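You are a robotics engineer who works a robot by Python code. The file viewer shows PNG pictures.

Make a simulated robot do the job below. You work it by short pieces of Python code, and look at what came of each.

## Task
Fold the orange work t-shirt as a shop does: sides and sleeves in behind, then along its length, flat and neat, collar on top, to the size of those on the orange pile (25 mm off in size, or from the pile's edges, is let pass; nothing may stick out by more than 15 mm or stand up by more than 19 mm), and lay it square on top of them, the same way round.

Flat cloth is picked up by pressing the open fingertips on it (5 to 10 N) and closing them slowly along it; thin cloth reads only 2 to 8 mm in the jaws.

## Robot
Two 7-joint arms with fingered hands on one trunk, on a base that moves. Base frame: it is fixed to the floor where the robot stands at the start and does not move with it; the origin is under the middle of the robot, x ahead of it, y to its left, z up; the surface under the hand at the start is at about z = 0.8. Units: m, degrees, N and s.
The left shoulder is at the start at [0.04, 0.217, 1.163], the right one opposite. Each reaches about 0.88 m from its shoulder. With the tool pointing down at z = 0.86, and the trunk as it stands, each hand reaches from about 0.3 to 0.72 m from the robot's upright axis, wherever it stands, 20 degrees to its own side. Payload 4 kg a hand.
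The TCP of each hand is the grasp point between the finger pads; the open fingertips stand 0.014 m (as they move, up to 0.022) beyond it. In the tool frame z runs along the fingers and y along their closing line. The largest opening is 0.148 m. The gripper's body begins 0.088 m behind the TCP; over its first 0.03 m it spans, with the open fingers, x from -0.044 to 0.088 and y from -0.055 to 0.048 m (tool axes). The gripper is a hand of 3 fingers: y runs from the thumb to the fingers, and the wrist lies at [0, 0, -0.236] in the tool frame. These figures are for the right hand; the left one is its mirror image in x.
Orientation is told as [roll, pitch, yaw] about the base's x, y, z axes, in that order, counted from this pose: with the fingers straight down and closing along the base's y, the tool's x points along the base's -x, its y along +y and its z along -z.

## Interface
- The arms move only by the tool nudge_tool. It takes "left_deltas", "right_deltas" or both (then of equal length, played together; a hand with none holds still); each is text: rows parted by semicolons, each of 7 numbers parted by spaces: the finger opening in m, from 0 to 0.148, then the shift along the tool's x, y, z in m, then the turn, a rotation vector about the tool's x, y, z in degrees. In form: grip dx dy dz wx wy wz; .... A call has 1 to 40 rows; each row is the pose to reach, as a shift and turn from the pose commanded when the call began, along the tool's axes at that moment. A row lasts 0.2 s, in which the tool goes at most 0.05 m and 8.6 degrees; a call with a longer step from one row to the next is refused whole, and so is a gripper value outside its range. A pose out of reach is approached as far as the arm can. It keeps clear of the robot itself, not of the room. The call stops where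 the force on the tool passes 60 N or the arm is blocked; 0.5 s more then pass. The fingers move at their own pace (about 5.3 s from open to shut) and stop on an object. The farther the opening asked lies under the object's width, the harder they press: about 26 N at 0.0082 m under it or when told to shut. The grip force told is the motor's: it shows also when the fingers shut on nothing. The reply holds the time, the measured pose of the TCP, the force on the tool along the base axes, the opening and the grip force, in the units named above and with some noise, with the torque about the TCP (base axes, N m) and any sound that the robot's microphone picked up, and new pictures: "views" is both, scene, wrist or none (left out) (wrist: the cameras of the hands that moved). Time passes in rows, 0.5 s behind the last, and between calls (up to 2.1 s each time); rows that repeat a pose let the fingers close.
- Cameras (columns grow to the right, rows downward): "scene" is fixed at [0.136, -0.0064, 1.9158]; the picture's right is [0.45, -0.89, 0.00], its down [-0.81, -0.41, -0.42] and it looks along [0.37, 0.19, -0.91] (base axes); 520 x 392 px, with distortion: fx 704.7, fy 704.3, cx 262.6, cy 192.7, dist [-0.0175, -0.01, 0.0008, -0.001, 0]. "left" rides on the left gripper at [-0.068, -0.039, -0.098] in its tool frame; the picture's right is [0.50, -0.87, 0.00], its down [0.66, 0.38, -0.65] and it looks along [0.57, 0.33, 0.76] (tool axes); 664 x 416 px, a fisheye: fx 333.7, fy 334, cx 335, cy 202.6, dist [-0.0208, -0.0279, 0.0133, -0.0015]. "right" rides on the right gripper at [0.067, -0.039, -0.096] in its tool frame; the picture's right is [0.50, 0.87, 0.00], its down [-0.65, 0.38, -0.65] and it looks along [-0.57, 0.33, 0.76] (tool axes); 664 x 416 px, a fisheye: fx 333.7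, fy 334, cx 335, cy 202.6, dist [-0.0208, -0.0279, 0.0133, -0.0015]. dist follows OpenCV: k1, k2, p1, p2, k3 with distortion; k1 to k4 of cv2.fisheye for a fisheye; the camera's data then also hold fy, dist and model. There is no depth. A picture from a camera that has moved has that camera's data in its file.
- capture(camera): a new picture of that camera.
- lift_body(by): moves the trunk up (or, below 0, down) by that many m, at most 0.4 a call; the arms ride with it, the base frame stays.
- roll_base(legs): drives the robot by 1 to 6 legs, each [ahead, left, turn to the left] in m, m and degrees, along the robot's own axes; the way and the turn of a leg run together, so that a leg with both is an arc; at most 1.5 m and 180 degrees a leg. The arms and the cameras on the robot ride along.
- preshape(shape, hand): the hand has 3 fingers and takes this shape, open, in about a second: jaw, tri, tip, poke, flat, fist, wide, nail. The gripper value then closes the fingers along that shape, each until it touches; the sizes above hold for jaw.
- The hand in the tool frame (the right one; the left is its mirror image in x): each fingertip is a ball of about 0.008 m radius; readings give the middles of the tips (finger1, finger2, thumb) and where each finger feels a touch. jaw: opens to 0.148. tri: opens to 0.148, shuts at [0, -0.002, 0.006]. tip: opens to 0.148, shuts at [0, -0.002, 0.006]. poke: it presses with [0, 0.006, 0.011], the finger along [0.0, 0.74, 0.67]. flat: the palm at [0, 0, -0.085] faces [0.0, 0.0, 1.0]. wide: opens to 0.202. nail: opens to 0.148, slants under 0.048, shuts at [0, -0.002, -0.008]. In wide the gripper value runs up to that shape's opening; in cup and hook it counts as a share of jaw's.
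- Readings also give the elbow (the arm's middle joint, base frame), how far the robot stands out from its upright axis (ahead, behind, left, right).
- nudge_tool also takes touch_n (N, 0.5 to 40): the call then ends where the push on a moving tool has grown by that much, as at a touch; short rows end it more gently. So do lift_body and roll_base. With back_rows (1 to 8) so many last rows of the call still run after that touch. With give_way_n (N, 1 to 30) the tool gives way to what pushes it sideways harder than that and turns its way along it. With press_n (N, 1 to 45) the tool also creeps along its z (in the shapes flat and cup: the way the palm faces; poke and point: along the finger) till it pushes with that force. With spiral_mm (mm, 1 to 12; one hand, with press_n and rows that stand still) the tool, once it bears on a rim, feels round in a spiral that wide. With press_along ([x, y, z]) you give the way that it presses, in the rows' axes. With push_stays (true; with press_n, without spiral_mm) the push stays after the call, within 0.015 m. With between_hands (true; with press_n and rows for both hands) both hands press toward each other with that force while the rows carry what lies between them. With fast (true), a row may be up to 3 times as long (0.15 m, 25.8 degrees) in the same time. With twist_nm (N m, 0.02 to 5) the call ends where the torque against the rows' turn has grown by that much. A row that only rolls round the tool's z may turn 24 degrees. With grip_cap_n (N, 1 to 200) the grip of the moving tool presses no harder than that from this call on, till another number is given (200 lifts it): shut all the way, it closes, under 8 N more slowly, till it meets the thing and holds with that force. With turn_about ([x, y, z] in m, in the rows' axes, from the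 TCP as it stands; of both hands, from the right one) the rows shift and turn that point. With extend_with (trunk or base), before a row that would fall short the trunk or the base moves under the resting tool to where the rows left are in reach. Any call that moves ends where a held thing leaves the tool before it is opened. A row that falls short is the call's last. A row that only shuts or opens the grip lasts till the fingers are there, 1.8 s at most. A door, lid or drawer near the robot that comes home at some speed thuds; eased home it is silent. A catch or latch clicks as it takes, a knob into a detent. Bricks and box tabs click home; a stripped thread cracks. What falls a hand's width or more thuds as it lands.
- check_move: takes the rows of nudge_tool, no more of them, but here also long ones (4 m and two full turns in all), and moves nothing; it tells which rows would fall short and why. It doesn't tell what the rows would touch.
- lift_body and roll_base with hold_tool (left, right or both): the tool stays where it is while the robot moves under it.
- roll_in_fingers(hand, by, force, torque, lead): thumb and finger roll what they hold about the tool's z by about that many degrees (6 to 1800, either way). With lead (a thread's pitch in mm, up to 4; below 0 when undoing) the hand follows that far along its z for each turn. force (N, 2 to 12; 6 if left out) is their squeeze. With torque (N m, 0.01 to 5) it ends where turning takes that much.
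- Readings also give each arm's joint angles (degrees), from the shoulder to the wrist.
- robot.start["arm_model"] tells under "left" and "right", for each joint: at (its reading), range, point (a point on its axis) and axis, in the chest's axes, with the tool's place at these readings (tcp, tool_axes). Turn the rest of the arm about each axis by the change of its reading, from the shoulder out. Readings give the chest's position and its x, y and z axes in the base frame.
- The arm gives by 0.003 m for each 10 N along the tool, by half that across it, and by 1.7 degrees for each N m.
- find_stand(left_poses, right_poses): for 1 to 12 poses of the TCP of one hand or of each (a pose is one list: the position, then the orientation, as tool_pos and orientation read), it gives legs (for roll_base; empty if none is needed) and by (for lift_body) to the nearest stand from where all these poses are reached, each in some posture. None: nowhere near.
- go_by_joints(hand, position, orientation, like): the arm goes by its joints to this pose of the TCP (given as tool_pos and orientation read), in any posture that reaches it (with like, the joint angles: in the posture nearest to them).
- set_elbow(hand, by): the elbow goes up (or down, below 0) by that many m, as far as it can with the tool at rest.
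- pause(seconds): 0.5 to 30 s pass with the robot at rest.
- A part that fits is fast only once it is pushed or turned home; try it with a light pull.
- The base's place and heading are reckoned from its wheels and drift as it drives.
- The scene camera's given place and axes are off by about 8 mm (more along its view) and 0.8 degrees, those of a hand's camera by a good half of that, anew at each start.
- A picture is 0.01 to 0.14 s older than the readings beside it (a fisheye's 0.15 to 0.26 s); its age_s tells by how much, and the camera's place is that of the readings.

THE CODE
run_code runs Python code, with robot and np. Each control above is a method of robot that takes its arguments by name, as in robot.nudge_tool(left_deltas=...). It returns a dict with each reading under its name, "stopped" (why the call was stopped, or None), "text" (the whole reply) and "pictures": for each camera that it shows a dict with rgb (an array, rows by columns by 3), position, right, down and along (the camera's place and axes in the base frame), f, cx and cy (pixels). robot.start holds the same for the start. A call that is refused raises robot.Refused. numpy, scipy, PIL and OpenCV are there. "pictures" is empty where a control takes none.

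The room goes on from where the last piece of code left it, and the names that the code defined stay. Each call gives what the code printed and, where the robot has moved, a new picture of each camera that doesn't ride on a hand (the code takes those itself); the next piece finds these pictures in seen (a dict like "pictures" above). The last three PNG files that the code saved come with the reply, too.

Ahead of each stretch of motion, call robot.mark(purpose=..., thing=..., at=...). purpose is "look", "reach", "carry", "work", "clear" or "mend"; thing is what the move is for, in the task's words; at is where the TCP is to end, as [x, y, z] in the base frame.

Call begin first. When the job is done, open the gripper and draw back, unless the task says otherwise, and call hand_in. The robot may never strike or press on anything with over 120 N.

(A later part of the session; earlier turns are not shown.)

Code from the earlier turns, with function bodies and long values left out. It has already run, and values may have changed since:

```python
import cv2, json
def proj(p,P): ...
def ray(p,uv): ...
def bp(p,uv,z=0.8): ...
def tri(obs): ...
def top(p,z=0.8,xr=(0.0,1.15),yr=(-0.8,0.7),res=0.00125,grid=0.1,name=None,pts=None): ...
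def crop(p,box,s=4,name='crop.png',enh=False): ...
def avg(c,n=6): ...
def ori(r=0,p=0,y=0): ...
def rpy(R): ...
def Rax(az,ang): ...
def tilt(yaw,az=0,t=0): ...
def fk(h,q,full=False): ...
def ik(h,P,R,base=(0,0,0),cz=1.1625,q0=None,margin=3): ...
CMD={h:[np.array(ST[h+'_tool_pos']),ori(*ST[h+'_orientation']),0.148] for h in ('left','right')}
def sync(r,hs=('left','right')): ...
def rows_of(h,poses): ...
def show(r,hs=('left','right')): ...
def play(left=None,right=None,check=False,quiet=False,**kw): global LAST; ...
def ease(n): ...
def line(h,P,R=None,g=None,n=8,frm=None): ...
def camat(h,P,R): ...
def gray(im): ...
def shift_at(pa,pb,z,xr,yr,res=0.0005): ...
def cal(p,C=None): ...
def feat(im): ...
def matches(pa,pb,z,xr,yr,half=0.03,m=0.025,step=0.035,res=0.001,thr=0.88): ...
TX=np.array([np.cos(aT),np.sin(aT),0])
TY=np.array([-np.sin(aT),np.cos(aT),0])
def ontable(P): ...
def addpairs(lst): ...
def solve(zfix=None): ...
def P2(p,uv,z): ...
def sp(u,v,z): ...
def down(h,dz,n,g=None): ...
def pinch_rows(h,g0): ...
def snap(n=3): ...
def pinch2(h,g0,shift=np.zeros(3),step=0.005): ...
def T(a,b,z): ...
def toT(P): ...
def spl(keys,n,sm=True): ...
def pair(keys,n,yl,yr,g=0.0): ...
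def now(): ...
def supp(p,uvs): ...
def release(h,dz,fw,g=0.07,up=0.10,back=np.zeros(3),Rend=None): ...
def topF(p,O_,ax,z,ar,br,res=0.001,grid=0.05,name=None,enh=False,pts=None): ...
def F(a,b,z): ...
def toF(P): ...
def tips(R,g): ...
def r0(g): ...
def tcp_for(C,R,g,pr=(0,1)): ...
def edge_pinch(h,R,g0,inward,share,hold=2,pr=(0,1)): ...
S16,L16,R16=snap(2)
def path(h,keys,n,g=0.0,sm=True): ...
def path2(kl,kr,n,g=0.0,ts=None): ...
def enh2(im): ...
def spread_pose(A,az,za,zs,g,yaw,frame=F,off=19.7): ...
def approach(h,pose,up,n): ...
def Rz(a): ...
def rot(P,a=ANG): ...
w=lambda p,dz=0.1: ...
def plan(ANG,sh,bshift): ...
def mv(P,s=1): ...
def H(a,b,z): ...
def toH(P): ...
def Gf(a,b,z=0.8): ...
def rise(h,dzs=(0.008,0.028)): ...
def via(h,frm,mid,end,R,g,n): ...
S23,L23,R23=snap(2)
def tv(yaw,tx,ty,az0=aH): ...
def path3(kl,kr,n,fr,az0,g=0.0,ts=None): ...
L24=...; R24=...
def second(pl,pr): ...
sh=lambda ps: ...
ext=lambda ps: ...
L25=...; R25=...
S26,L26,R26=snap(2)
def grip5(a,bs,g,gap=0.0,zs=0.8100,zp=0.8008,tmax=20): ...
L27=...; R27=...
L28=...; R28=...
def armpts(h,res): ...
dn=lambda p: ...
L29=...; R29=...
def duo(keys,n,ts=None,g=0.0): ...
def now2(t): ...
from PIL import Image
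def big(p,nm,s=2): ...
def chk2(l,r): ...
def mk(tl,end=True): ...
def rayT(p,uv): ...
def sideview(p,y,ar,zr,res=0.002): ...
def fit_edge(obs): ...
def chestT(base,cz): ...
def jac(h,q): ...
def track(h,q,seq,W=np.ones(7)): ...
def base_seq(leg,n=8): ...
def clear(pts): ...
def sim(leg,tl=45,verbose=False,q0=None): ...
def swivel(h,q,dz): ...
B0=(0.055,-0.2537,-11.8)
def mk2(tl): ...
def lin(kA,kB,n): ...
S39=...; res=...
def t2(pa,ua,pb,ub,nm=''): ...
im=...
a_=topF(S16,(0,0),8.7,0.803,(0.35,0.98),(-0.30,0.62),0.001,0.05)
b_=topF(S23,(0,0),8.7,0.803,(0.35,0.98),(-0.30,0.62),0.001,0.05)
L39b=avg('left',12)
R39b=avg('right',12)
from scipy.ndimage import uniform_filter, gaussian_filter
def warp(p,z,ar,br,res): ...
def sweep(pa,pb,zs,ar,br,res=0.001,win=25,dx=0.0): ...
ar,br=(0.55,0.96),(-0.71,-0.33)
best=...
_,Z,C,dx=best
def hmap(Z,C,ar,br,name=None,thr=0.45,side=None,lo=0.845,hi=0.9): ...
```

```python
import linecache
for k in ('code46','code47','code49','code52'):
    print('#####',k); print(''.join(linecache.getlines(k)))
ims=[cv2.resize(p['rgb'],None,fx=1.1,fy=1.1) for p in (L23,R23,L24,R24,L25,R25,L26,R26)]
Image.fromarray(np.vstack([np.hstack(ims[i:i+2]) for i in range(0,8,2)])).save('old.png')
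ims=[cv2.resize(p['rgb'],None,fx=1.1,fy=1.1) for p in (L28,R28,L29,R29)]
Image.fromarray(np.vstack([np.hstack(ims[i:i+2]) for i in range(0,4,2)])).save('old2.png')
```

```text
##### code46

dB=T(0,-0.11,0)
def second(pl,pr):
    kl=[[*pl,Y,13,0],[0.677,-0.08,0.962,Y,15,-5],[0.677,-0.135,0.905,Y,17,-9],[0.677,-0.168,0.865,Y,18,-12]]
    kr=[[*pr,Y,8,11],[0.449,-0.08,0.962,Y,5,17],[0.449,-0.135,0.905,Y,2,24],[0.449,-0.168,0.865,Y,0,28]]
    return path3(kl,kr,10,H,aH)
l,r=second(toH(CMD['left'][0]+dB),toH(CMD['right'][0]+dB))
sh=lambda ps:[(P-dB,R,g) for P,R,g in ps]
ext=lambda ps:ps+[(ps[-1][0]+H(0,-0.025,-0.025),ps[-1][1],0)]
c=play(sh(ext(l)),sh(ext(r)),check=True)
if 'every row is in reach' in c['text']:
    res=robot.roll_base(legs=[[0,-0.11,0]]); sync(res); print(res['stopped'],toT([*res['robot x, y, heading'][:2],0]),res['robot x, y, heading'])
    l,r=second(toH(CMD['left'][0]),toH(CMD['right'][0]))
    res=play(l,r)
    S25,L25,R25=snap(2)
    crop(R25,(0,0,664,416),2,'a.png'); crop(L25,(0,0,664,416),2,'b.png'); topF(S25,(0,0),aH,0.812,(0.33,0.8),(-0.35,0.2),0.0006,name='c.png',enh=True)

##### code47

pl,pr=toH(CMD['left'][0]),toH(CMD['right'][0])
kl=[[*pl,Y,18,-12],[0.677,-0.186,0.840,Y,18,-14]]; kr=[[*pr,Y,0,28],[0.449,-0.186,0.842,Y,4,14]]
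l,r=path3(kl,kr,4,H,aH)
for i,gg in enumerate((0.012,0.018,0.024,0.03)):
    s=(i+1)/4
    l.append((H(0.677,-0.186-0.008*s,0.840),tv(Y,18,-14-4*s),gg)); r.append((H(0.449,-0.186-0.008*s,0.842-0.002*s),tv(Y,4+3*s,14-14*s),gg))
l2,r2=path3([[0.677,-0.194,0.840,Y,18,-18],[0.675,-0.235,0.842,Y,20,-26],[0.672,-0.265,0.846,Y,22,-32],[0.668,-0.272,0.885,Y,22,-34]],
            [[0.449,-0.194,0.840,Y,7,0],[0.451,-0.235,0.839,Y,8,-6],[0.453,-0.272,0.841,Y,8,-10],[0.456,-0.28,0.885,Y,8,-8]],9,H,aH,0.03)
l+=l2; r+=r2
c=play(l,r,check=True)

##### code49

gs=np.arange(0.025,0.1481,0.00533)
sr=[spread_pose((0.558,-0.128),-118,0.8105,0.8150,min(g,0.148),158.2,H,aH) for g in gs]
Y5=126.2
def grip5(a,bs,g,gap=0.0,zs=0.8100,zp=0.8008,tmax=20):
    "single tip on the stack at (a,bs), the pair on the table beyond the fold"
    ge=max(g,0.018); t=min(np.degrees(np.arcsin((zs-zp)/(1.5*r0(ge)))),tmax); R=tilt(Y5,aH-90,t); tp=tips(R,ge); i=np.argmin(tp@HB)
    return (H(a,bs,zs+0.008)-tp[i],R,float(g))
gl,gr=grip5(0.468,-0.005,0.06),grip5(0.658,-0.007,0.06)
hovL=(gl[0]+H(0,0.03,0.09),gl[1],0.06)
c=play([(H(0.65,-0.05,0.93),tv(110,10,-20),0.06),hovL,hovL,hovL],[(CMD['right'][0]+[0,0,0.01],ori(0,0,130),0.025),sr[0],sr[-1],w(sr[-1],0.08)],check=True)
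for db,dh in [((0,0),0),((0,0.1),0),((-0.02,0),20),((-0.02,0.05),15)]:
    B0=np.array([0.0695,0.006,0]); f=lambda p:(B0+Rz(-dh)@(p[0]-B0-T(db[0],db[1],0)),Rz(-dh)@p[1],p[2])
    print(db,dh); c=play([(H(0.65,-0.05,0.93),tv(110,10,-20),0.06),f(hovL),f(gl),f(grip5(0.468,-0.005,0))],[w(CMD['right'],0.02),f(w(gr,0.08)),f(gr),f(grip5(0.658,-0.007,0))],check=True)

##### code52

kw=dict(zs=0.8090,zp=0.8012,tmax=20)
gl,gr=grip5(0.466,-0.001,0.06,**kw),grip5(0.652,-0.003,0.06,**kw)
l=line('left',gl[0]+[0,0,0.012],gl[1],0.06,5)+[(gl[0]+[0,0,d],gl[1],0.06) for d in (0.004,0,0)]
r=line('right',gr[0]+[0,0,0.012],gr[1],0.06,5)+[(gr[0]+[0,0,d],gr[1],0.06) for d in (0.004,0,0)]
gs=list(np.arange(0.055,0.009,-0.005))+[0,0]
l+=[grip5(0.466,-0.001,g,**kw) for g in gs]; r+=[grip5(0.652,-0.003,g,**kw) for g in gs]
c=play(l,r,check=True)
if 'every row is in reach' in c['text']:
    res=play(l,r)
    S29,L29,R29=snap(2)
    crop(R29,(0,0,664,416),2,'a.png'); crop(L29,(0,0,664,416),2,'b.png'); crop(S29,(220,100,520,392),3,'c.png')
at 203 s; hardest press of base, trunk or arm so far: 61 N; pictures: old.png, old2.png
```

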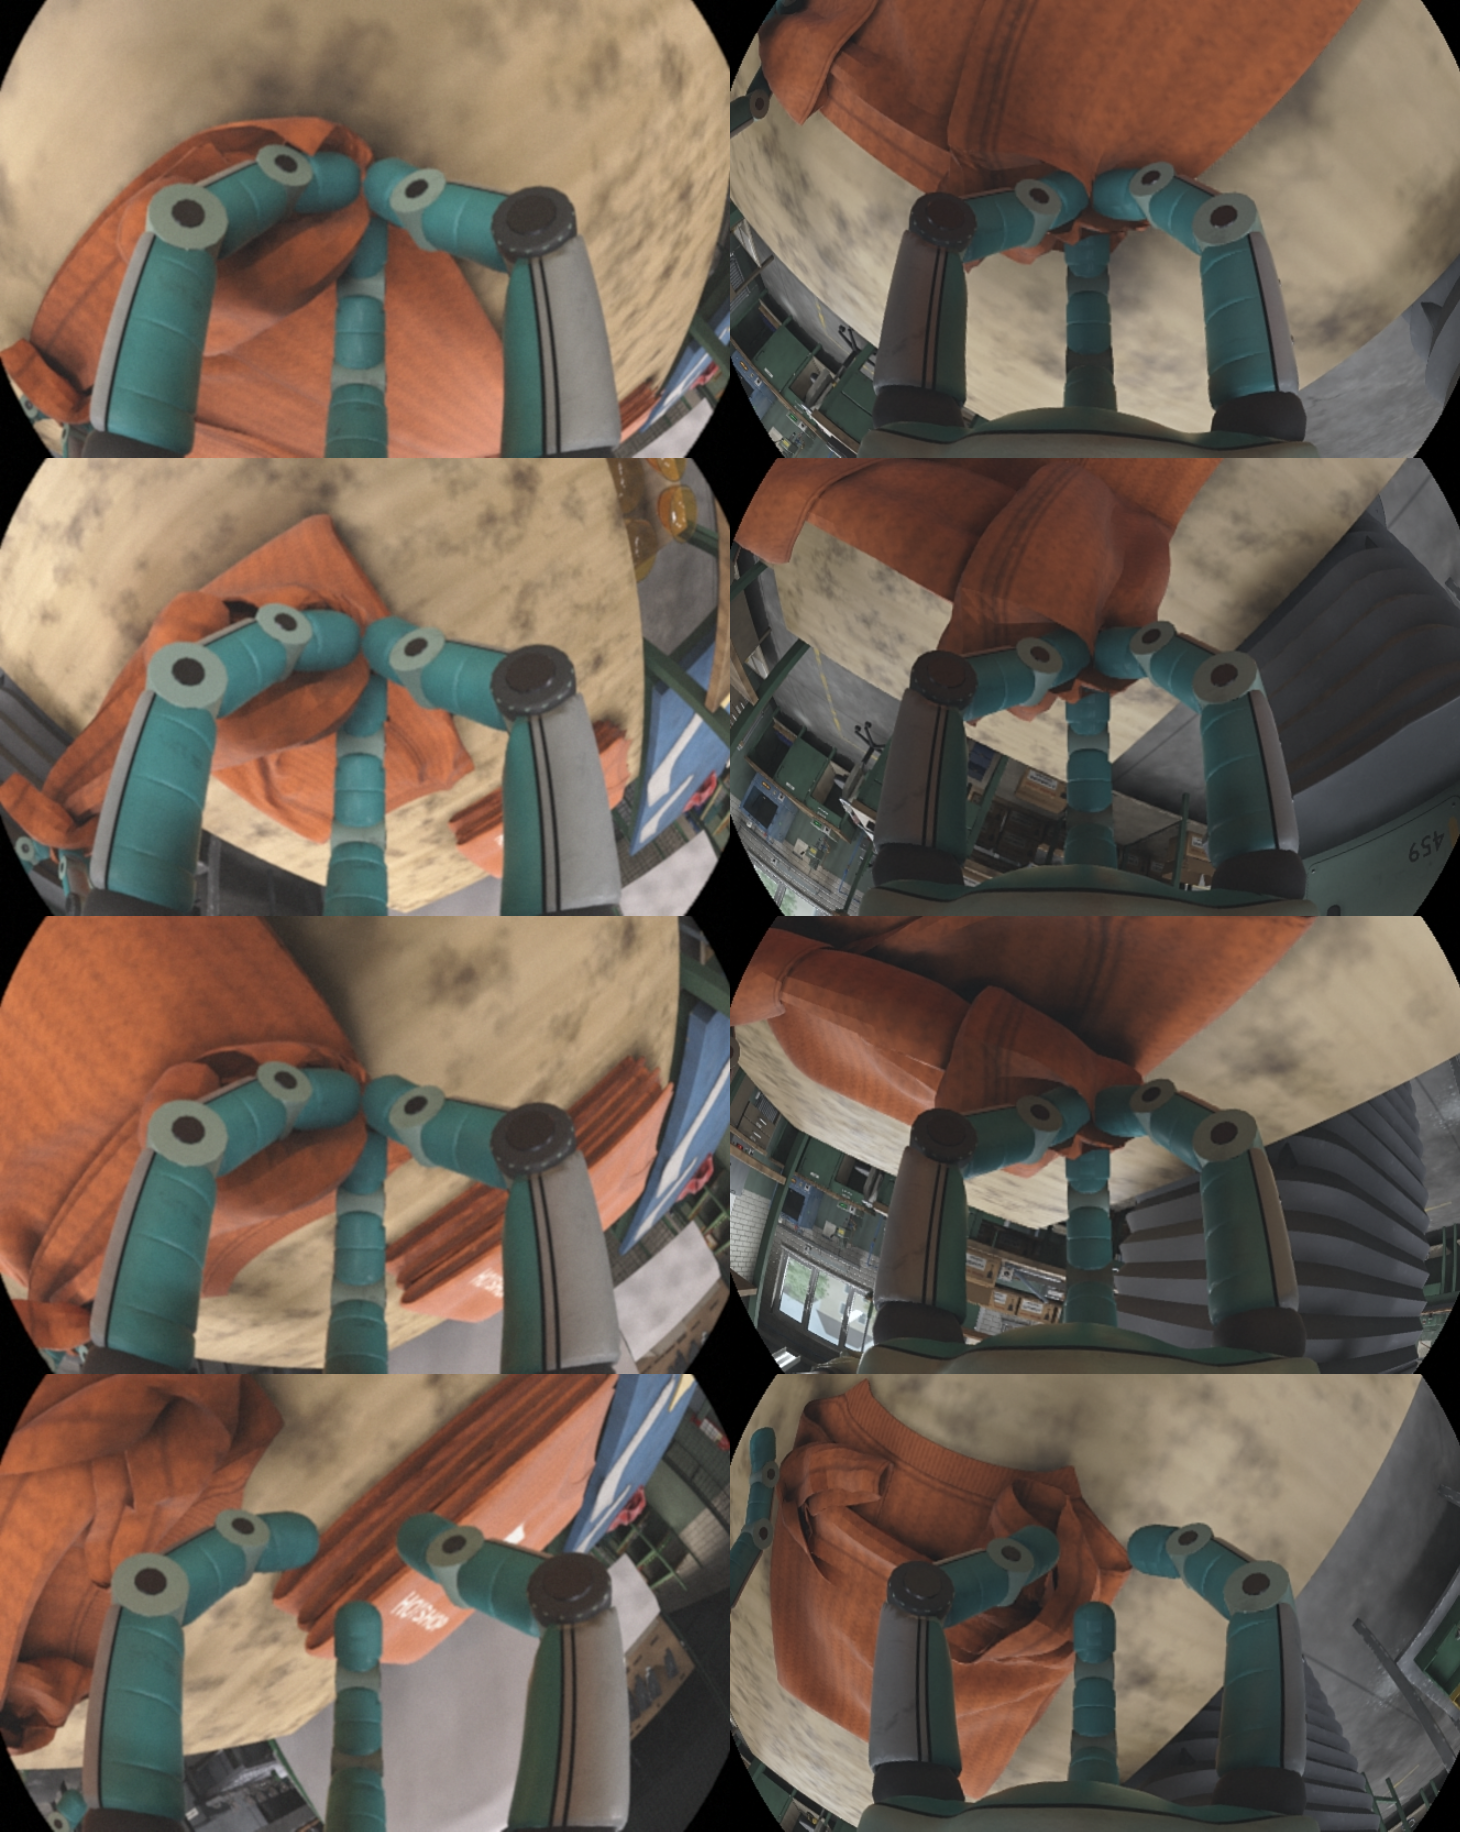

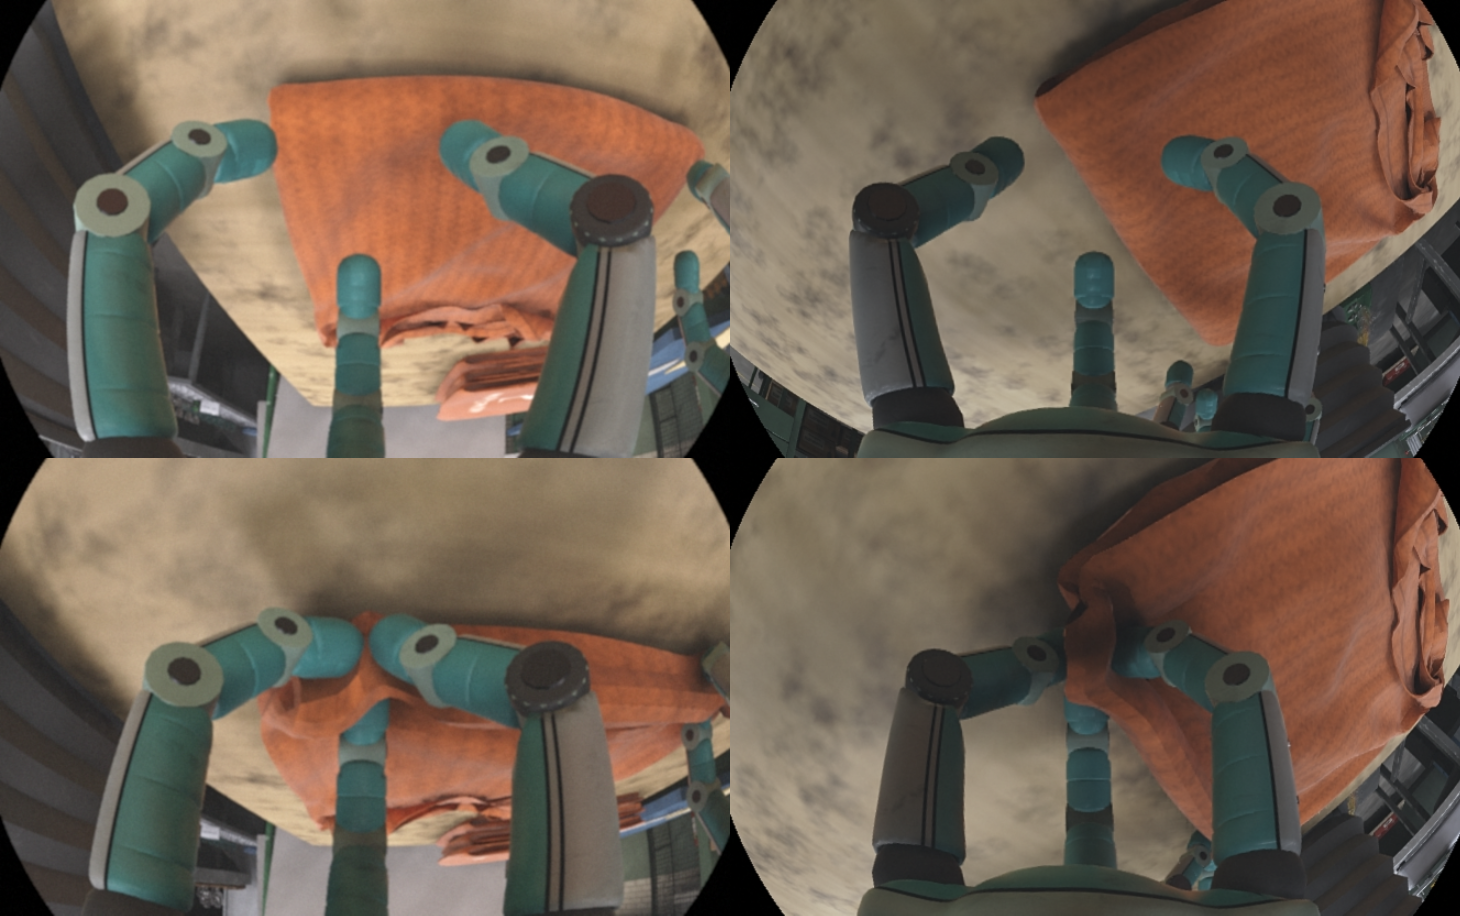

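```python
def scoop(x,y,g,zs,zp,az,yaw,still='pair',tmax=20,sgn=1):
    "the far fingertip(s) (toward az) rest at (x,y), undersides at zs; the near one(s) skim with undersides at zp"
    ge=max(g,0.018); t=np.clip(np.degrees(np.arcsin(np.clip((zs-zp)/(1.5*r0(ge)),-1,1))),-tmax,tmax); R=tilt(yaw,az,t); tp=tips(R,ge)
    o=np.argsort(tp@(Rz(az)@[1.,0,0])); C=tp[o[1:]].mean(0) if still=='pair' else tp[o[2]]
    return (T(x,y,zs+0.008)-C,R,float(g))
AZ=9.7
kw=dict(zs=0.8645,zp=0.8538,az=AZ,yaw=AZ+30)
G0=0.065; gs=list(np.arange(0.06,0.009,-0.005))+[0,0]
seqs={}
for h,x,y in (('left',0.620,-0.432),('right',0.622,-0.618)):
    p0=scoop(x,y,G0,**kw)
    ap=via(h,CMD[h],p0[0]+T(-0.004,0,0.09),p0[0]+T(-0.002,0,0.012),p0[1],G0,10)+[(p0[0]+[0,0,d],p0[1],G0) for d in (0.004,0)]
    seqs[h]=(ap,[scoop(x,y,g_,**kw) for g_ in gs])
    print(h,[toT(p0[0]+t_).round(3).tolist() for t_ in tips(p0[1],G0)],toT(seqs[h][1][-1][0]).round(3))
pl,pr=seqs['left'][1][-1][0],seqs['right'][1][-1][0]; d=pl-pr
kg=[*toT((pl+pr)/2),np.degrees(np.arctan2(d[1],d[0]))-90,np.hypot(d[0],d[1]),20]
kU=[0.50,-0.435,1.225,-11.8,0.187,15]
def liftkeys(kg): return [kg,[0.622,-0.525,0.93,9.5,0.187,20],[0.625,-0.52,1.06,8,0.187,20],[0.59,-0.495,1.19,2,0.187,18],kU]
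lU,rU=duo(liftkeys(kg),16)
print(chk2(seqs['left'][0]+seqs['left'][1],seqs['right'][0]+seqs['right'][1]))
print(chk2(seqs['left'][0][::2]+seqs['left'][1][-1:]+lU,seqs['right'][0][::2]+seqs['right'][1][-1:]+rU))
QN={h:res[h+'_joint angles'] for h in ('left','right')}
o=track('right',QN['right'],[(P,R,B0,1.205) for P,R,g_ in seqs['right'][0]+seqs['right'][1]+rU]); print([round(float(clear(x[1])),3) for x in o])
uv=proj(cal(S39),np.array([T(0.30,y,0.8) for y in (0.35,0.25,0.15,0.05,-0.05)])); print(np.round(uv))
```

```text
left [[0.56, -0.433, 0.862], [0.619, -0.397, 0.872], [0.621, -0.467, 0.873]] [ 0.61  -0.432  0.875]
right [[0.562, -0.619, 0.862], [0.621, -0.583, 0.872], [0.623, -0.653, 0.873]] [ 0.612 -0.618  0.875]
every row is in reach
every row is in reach
[0.163, 0.16, 0.156, 0.153, 0.152, 0.153, 0.159, 0.168, 0.177, 0.185, 0.187, 0.188, 0.187, 0.185, 0.183, 0.181, 0.179, 0.175, 0.171, 0.164, 0.165, 0.165, 0.165, 0.165, 0.165, 0.168, 0.171, 0.173, 0.179, 0.189, 0.203, 0.218, 0.237, 0.256, 0.272, 0.282, 0.289, 0.295, 0.299, 0.302, 0.304]
[[ 71. 320.]
 [129. 340.]
 [189. 361.]
 [250. 382.]
 [313. 403.]]
at 203 s; hardest press of base, trunk or arm so far: 61 N; pictures: scene
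```

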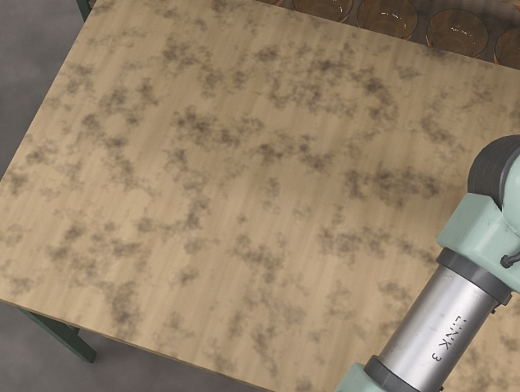

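```python
robot.mark(purpose='mend',thing='orange work t-shirt, gripped at its fold edge to refold the spread shoulder end',at=[float(x) for x in seqs['right'][1][-1][0]])
res=play(seqs['left'][0]+seqs['left'][1],seqs['right'][0]+seqs['right'][1])
S40,L40,R40=snap(2); big(L40,'L40'); big(R40,'R40')
```

```text
t 208.8 stopped None
left [0.669, -0.3365, 0.8767] [-10.5, -17.2, 41.1] F [1.0, -0.9, 2.4] gap 0.0224 gf 25.6 q [89.1, 9.6, -109.4, 77.1, -132.3, 84.5, 11.2]
   tips [[-0.0076, 0.001, 0.0019], [0.0095, 0.0018, 0.0031], [-0.0002, -0.0171, 0.003]] elbow [0.505, -0.095, 1.191]
right [0.6988, -0.5172, 0.8774] [-10.2, -17.3, 41.3] F [-3.0, -0.5, 5.3] gap 0.0241 gf 25.9 q [91.4, 19.0, -115.8, 65.3, -102.6, 57.5, 71.6]
   tips [[0.0095, 0.006, 0.0007], [-0.0101, 0.0048, 0.0015], [-0.0004, -0.014, 0.0022]] elbow [0.378, -0.64, 1.202]
base [0.055, -0.2537, -11.8] chest [0.0622, -0.2568, 1.2055]
   left_mean force [0.84, -0.72, 2.5]
   right_mean force [-2.96, -0.1, 5.16]
   left joints allow a turn about the tool's z of [190.0, -180.0]
   right joints allow a turn about the tool's z of [100.0, -240.0]
   hardest press of base, trunk or arm so far 61 N
   stops so far 1
at 209 s; hardest press of base, trunk or arm so far: 61 N; pictures: scene, L40.png, R40.png
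```

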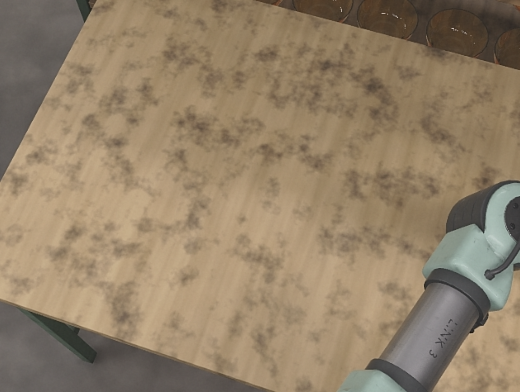

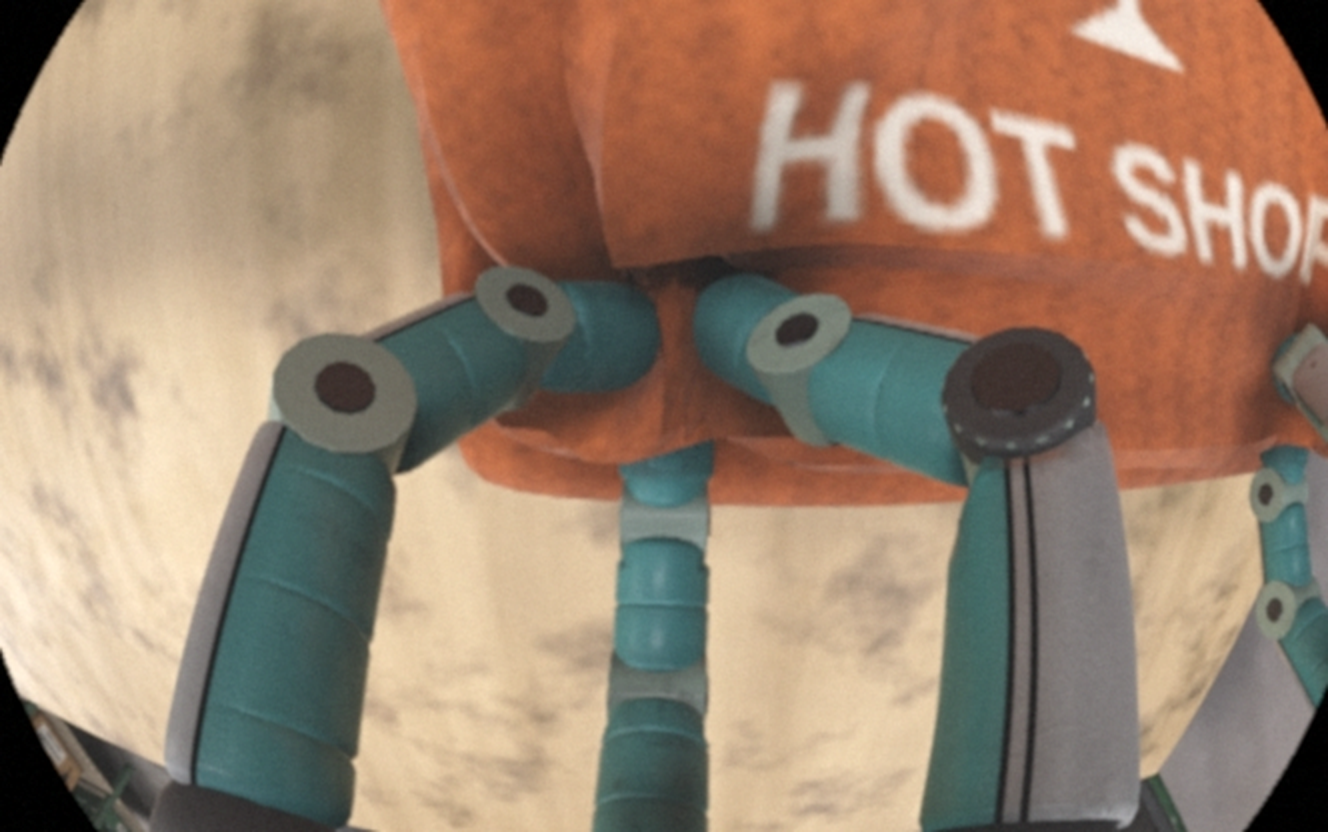

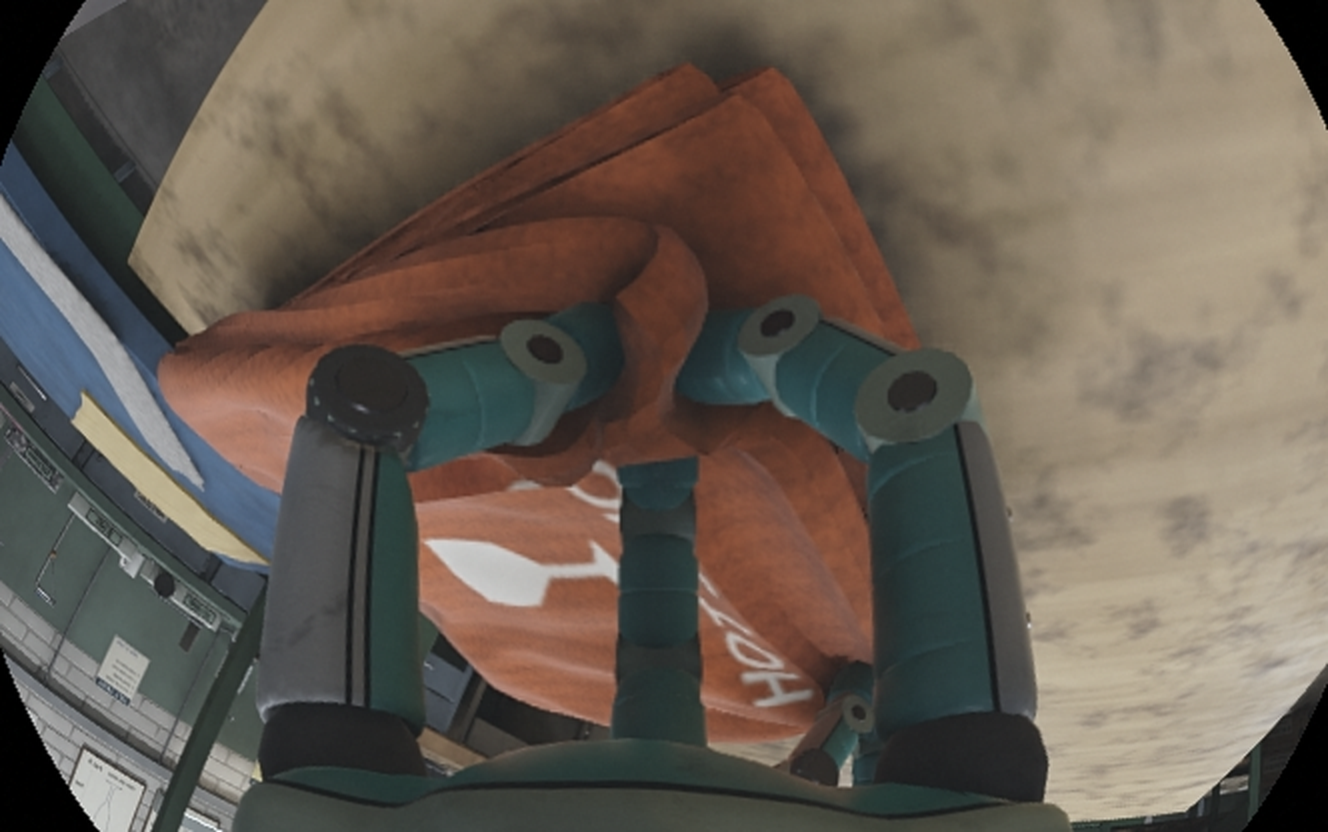

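```python
CMD['left'][2]=CMD['right'][2]=0.0
kg=now2(20)
bT=toT(np.array([B0[0],B0[1],0])); u=Rz(-11.8-8.7)@[1.,0,0]
kU=[bT[0]+0.46*u[0],bT[1]+0.46*u[1],1.21,-11.8,0.186,10]
lU,rU=duo([kg,[0.620,-0.525,0.93,9.5,0.186,20],[0.62,-0.52,1.06,8,0.186,20],[0.565,-0.485,1.185,1,0.186,16],kU],18)
t_=chk2(lU,rU); print(t_)
if 'every row is in reach' in t_:
    robot.mark(purpose='mend',thing='orange work t-shirt, carried back to the table',at=[float(x) for x in T(0.26,0.15,1.21)])
    res=play(lU,rU)
    S41,L41,R41=snap(2)
    if not res['stopped'] and min(res['left_finger_gap'],res['right_finger_gap'])>0.01:
        res=robot.roll_base(legs=[[-0.295,0.366,20.5]]); show(res); sync(res)
        print('base T',toT(np.array([*res['robot x, y, heading'][:2],0])).round(3),np.round(now2(10),3))
    S42,L42,R42=snap(2); big(L41,'L41'); big(L42,'L42'); big(R42,'R42')
```

```text
every row is in reach
t 213.0 stopped None
left [0.5253, -0.2569, 1.2098] [-5.0, -8.7, 18.8] F [-0.2, -1.2, -1.4] gap 0.0221 gf 25.7 q [126.9, 26.7, -95.8, 101.6, -102.1, 111.9, -22.1]
   tips [[-0.0078, -0.0004, 0.0023], [0.0082, 0.001, 0.0032], [-0.0002, -0.0171, 0.003]] elbow [0.438, 0.026, 1.406]
right [0.4865, -0.4368, 1.2098] [-5.2, -8.8, 18.6] F [0.5, 0.9, -0.3] gap 0.0137 gf 11.5 q [136.6, 23.8, -109.9, 101.4, -87.8, 97.3, 99.3]
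   tips [[0.0101, 0.005, 0.0046], [-0.0093, 0.0071, 0.0035], [-0.0001, -0.0118, 0.005]] elbow [0.265, -0.645, 1.449]
base [0.055, -0.2537, -11.8] chest [0.0621, -0.2559, 1.2042]
   left joints allow a turn about the tool's z of [150.0, -220.0]
   right joints allow a turn about the tool's z of [70.0, -270.0]
   hardest press of base, trunk or arm so far 61 N
   stops so far 1
t 217.0 stopped None
left [0.2158, 0.2763, 1.2103] [-5.1, -8.7, 39.6] F [0.0, -0.8, -0.7] gap 0.0221 gf 25.8 q [126.9, 26.7, -95.7, 101.6, -102.1, 111.9, -22.1]
   tips [[-0.0078, -0.0004, 0.0023], [0.0082, 0.001, 0.0032], [-0.0002, -0.0171, 0.003]] elbow [0.034, 0.509, 1.406]
right [0.2432, 0.0938, 1.2107] [-5.2, -8.8, 39.5] F [-0.2, -0.1, -0.2] gap 0.0137 gf 11.9 q [136.7, 23.9, -109.9, 101.4, -87.8, 97.3, 99.2]
   tips [[0.0103, 0.0055, 0.0038], [-0.01, 0.0062, 0.0053], [0.0001, -0.0127, 0.0052]] elbow [0.111, -0.18, 1.449]
base [-0.2227, 0.1114, 8.6] chest [-0.2173, 0.1129, 1.2042]
   hardest press of base, trunk or arm so far 61 N
   stops so far 1
base T [-0.203  0.144  0.   ] [ 0.255  0.148  1.211  8.538  0.185 10.   ]
at 218 s; hardest press of base, trunk or arm so far: 61 N; pictures: scene, L41.png, L42.png, R42.png
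```

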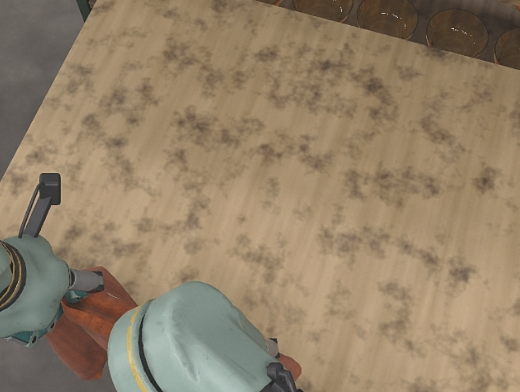

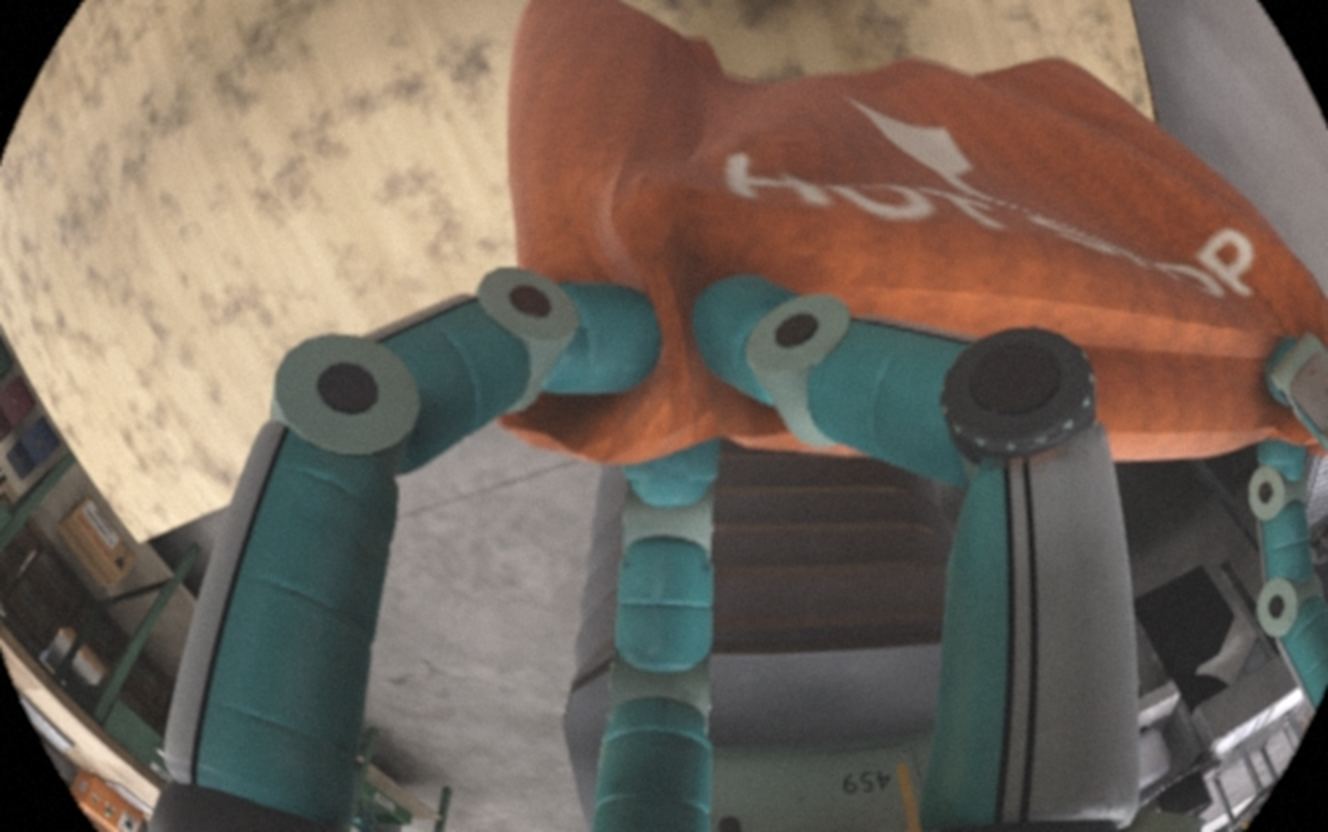

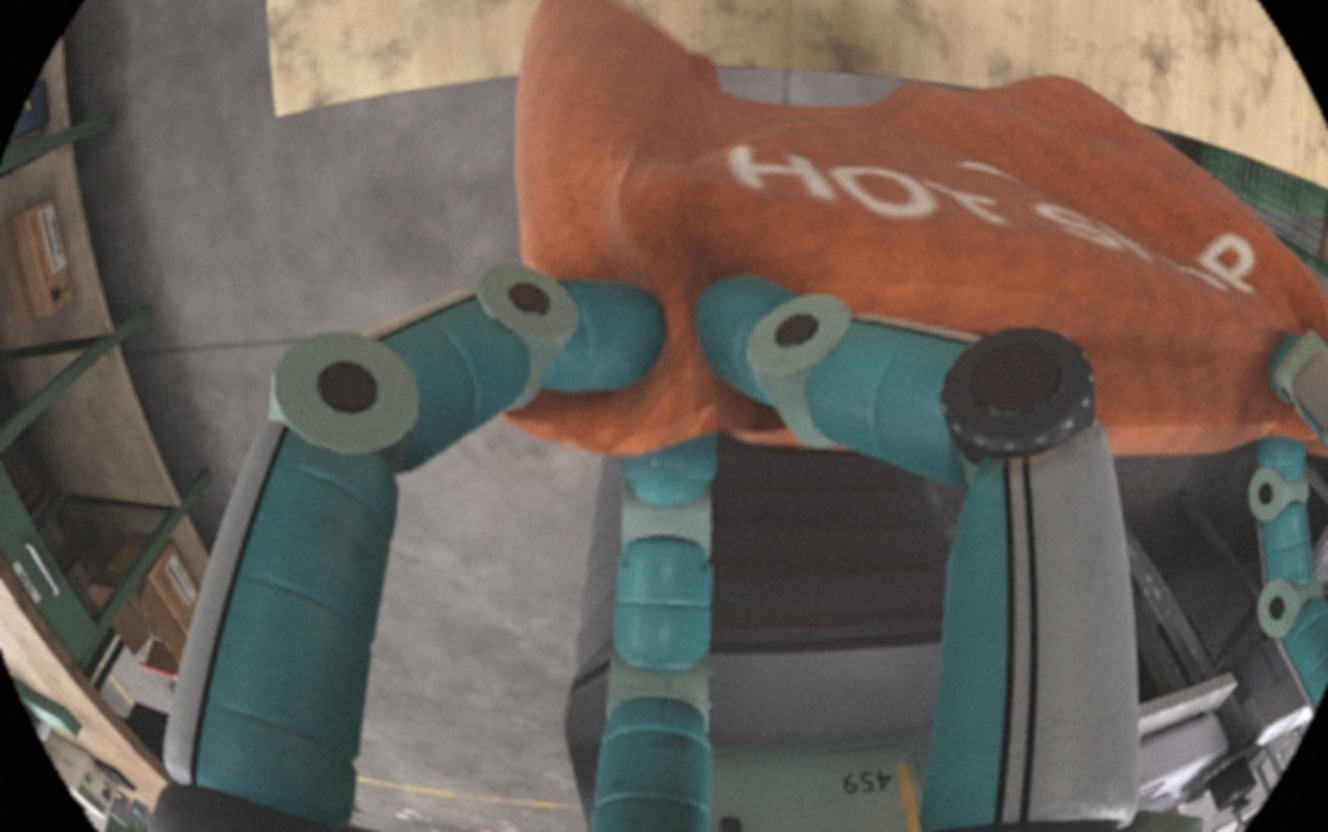

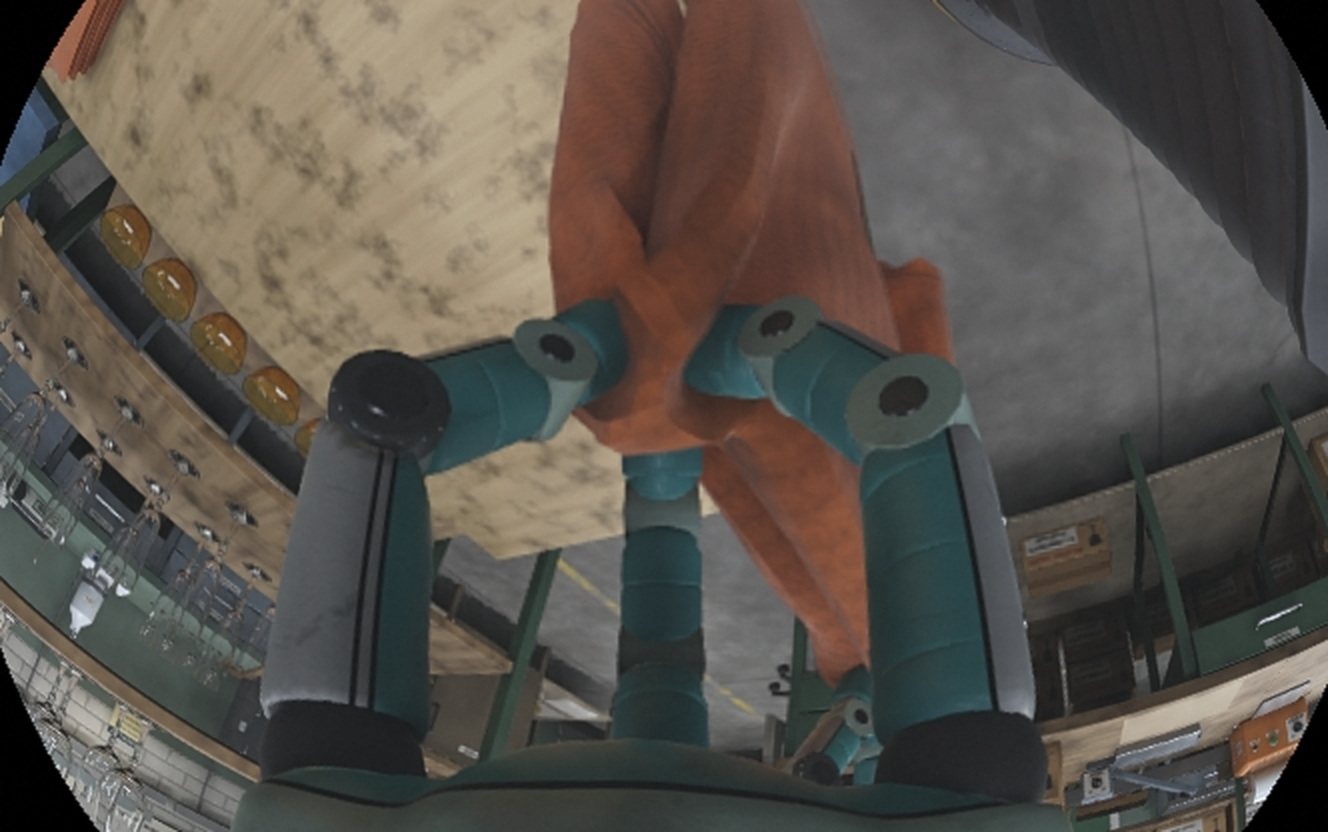

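```python
for z in (0.88,0.92):
    print(z,[toT(bp(cal(S42),np.array(uv),z)[0]).round(3).tolist() for uv in ((100,266),(135,300),(88,378),(295,362))], toT(P2(L42,(1060,76),z)).round(3), toT(P2(L42,(570,0),z)).round(3))
print('table edge',[toT(P2(L42,uv,0.8)).round(3).tolist() for uv in ((277,117),(500,78),(800,67),(1250,160))])
B0=tuple(res['robot x, y, heading'])
def shifted(ps,dx): return [(P-T(dx,0,0),R,g_) for P,R,g_ in ps]
kn=now2(10)
for x1,t1 in ((0.19,0),(0.20,-5),(0.21,0)):
    l,r=duo([kn,[x1+0.01,0.148,1.17,8.6,0.185,t1+3],[x1,0.148,1.06,8.6,0.185,t1]],8); print(x1,t1,chk2(l,r))
    for dx in (0.22,):
        k1=[x1+dx,0.148,1.06,8.6,0.185,t1]
        l2,r2=duo([k1,[0.50,0.148,0.99,8.6,0.185,-8],[0.58,0.148,0.90,8.6,0.185,-14],[0.625,0.148,0.835,8.6,0.185,-18]],14)
        print('  then',chk2(l+shifted(l2,dx),r+shifted(r2,dx)))
```

```text
0.88 [[0.378, 0.316, 0.88], [0.346, 0.245, 0.88], [0.219, 0.264, 0.88], [0.335, -0.007, 0.88]] [ 0.326 -0.035  0.88 ] [0.344 0.3   0.88 ]
0.92 [[0.368, 0.303, 0.92], [0.338, 0.235, 0.92], [0.216, 0.253, 0.92], [0.327, -0.008, 0.92]] [ 0.325 -0.01   0.92 ] [0.342 0.294 0.92 ]
table edge [[0.286, 0.57, 0.8], [0.291, 0.366, 0.8], [0.3, 0.141, 0.8], [0.309, -0.363, 0.8]]
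0.19 0 every row is in reach
  then left hand would fall short: row 21, 22 (row 21: the arm is stretched; short by 0.01 m and 1.0 degrees; no clear posture reaches the last pose from here; it does with the base 0.1 m ahead and 0.0 to the left; it does with the tool turned by [-22.0, -19.0, 8.0] degrees about the base axes; with extend_with the robot looks for a place from which the rows are in reach)
right hand would fall short: row 21, 22 (row 21: the arm is stretched; short by 0.01 m and 1.0 degrees; no clear posture reaches the last pose from here; it does with the base 0.1 m ahead and 0.0 to the left; it does with the tool turned by [18.0, -24.0, -5.0] degrees about the base axes; with extend_with the robot looks for a place from which the rows are in reach)
0.2 -5 every row is in reach
  then left hand would fall short: row 21, 22 (row 21: the arm is stretched; short by 0.01 m and 1.0 degrees; no clear posture reaches the last pose from here; it does with the base 0.1 m ahead and 0.0 to the left; it does with the tool turned by [-22.0, -19.0, 8.0] degrees about the base axes; with extend_with the robot looks for a place from which the rows are in reach)
right hand would fall short: row 21, 22 (row 21: the arm is stretched; short by 0.011 m and 1.0 degrees; no clear posture reaches the last pose from here; it does with the base 0.1 m ahead and 0.0 to the left; it does with the tool turned by [18.0, -24.0, -5.0] degrees about the base axes; with extend_with the robot looks for a place from which the rows are in reach)
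0.21 0 every row is in reach
  then left hand would fall short: row 21, 22 (row 21: joint 4 at its end (1 is at the shoulder); short by 0.01 m and 1.0 degrees; no clear posture reaches the last pose from here; it does with the base 0.1 m ahead and 0.0 to the left; it does with the tool turned by [-22.0, -19.0, 8.0] degrees about the base axes; with extend_with the robot looks for a place from which the rows are in reach)
right hand would fall short: row 21, 22 (row 21: the arm is stretched; short by 0.01 m and 1.0 degrees; no clear posture reaches the last pose from here; it does with the base 0.1 m ahead and 0.0 to the left; it does with the tool turned by [18.0, -24.0, -5.0] degrees about the base axes; with extend_with the robot looks for a place from which the rows are in reach)
at 219 s; hardest press of base, trunk or arm so far: 61 N; pictures: scene
```

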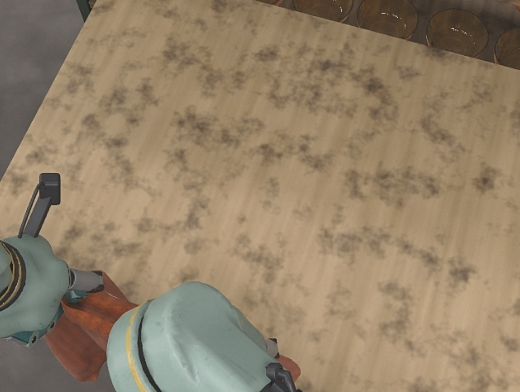

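```python
kn=now2(10)
l,r=duo([kn,[0.19,0.148,1.17,8.6,0.185,0],[0.175,0.148,1.06,8.6,0.185,-4]],9); t_=chk2(l,r); print(t_)
k1=[0.40,0.148,1.06,8.6,0.185,-4]
lay=lambda k1:[k1,[0.495,0.148,0.99,8.6,0.186,-7],[0.575,0.148,0.90,8.6,0.187,-10],[0.620,0.148,0.834,8.6,0.187,-10]]
l2,r2=duo(lay(k1),15); t2_=chk2(l+shifted(l2,0.225),r+shifted(r2,0.225)); print(t2_)
if 'every row is in reach' in t_ and 'every row is in reach' in t2_:
    robot.mark(purpose='mend',thing='orange work t-shirt, laid face down on the table',at=[float(x) for x in T(0.62,0.148,0.834)])
    res=play(l,r,quiet=True); print(res['stopped'])
    if not res['stopped']:
        res=robot.roll_base(legs=[[0.225,0,0]]); sync(res); print(res['stopped'],'base T',toT(np.array([*res['robot x, y, heading'][:2],0])).round(3))
        if not res['stopped']:
            l2,r2=duo(lay(now2(-4)),15); res=play(l2,r2)
    S43,L43,R43=snap(2); big(L43,'L43'); big(R43,'R43'); big(S43,'S43')
```

```text
every row is in reach
every row is in reach
None
None base T [0.018 0.146 0.   ]
t 227.9 stopped None
left [0.5767, 0.332, 0.8346] [4.9, 8.6, 39.0] F [-0.5, -1.8, 0.4] gap 0.0218 gf 25.6 q [83.3, 5.0, -110.0, 40.2, -101.7, 95.5, -56.0]
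   tips [[-0.0078, -0.0004, 0.0023], [0.0082, 0.001, 0.0032], [-0.0002, -0.0171, 0.003]] elbow [0.359, 0.425, 1.152]
right [0.605, 0.1481, 0.835] [4.9, 8.6, 38.9] F [-0.8, 2.3, 1.0] gap 0.0115 gf 11.5 q [86.5, 3.0, -121.7, 39.8, -87.9, 90.1, 65.0]
   tips [[0.0087, 0.0057, 0.0044], [-0.0101, 0.0055, 0.0045], [0.0006, -0.0123, 0.0055]] elbow [0.427, 0.0, 1.167]
base [-0.0041, 0.1469, 8.6] chest [0.001, 0.1465, 1.2042]
   left joints allow a turn about the tool's z of [110.0, -230.0]
   right joints allow a turn about the tool's z of [110.0, -230.0]
   hardest press of base, trunk or arm so far 61 N
   stops so far 1
at 228 s; hardest press of base, trunk or arm so far: 61 N; pictures: scene, L43.png, R43.png, S43.png
```

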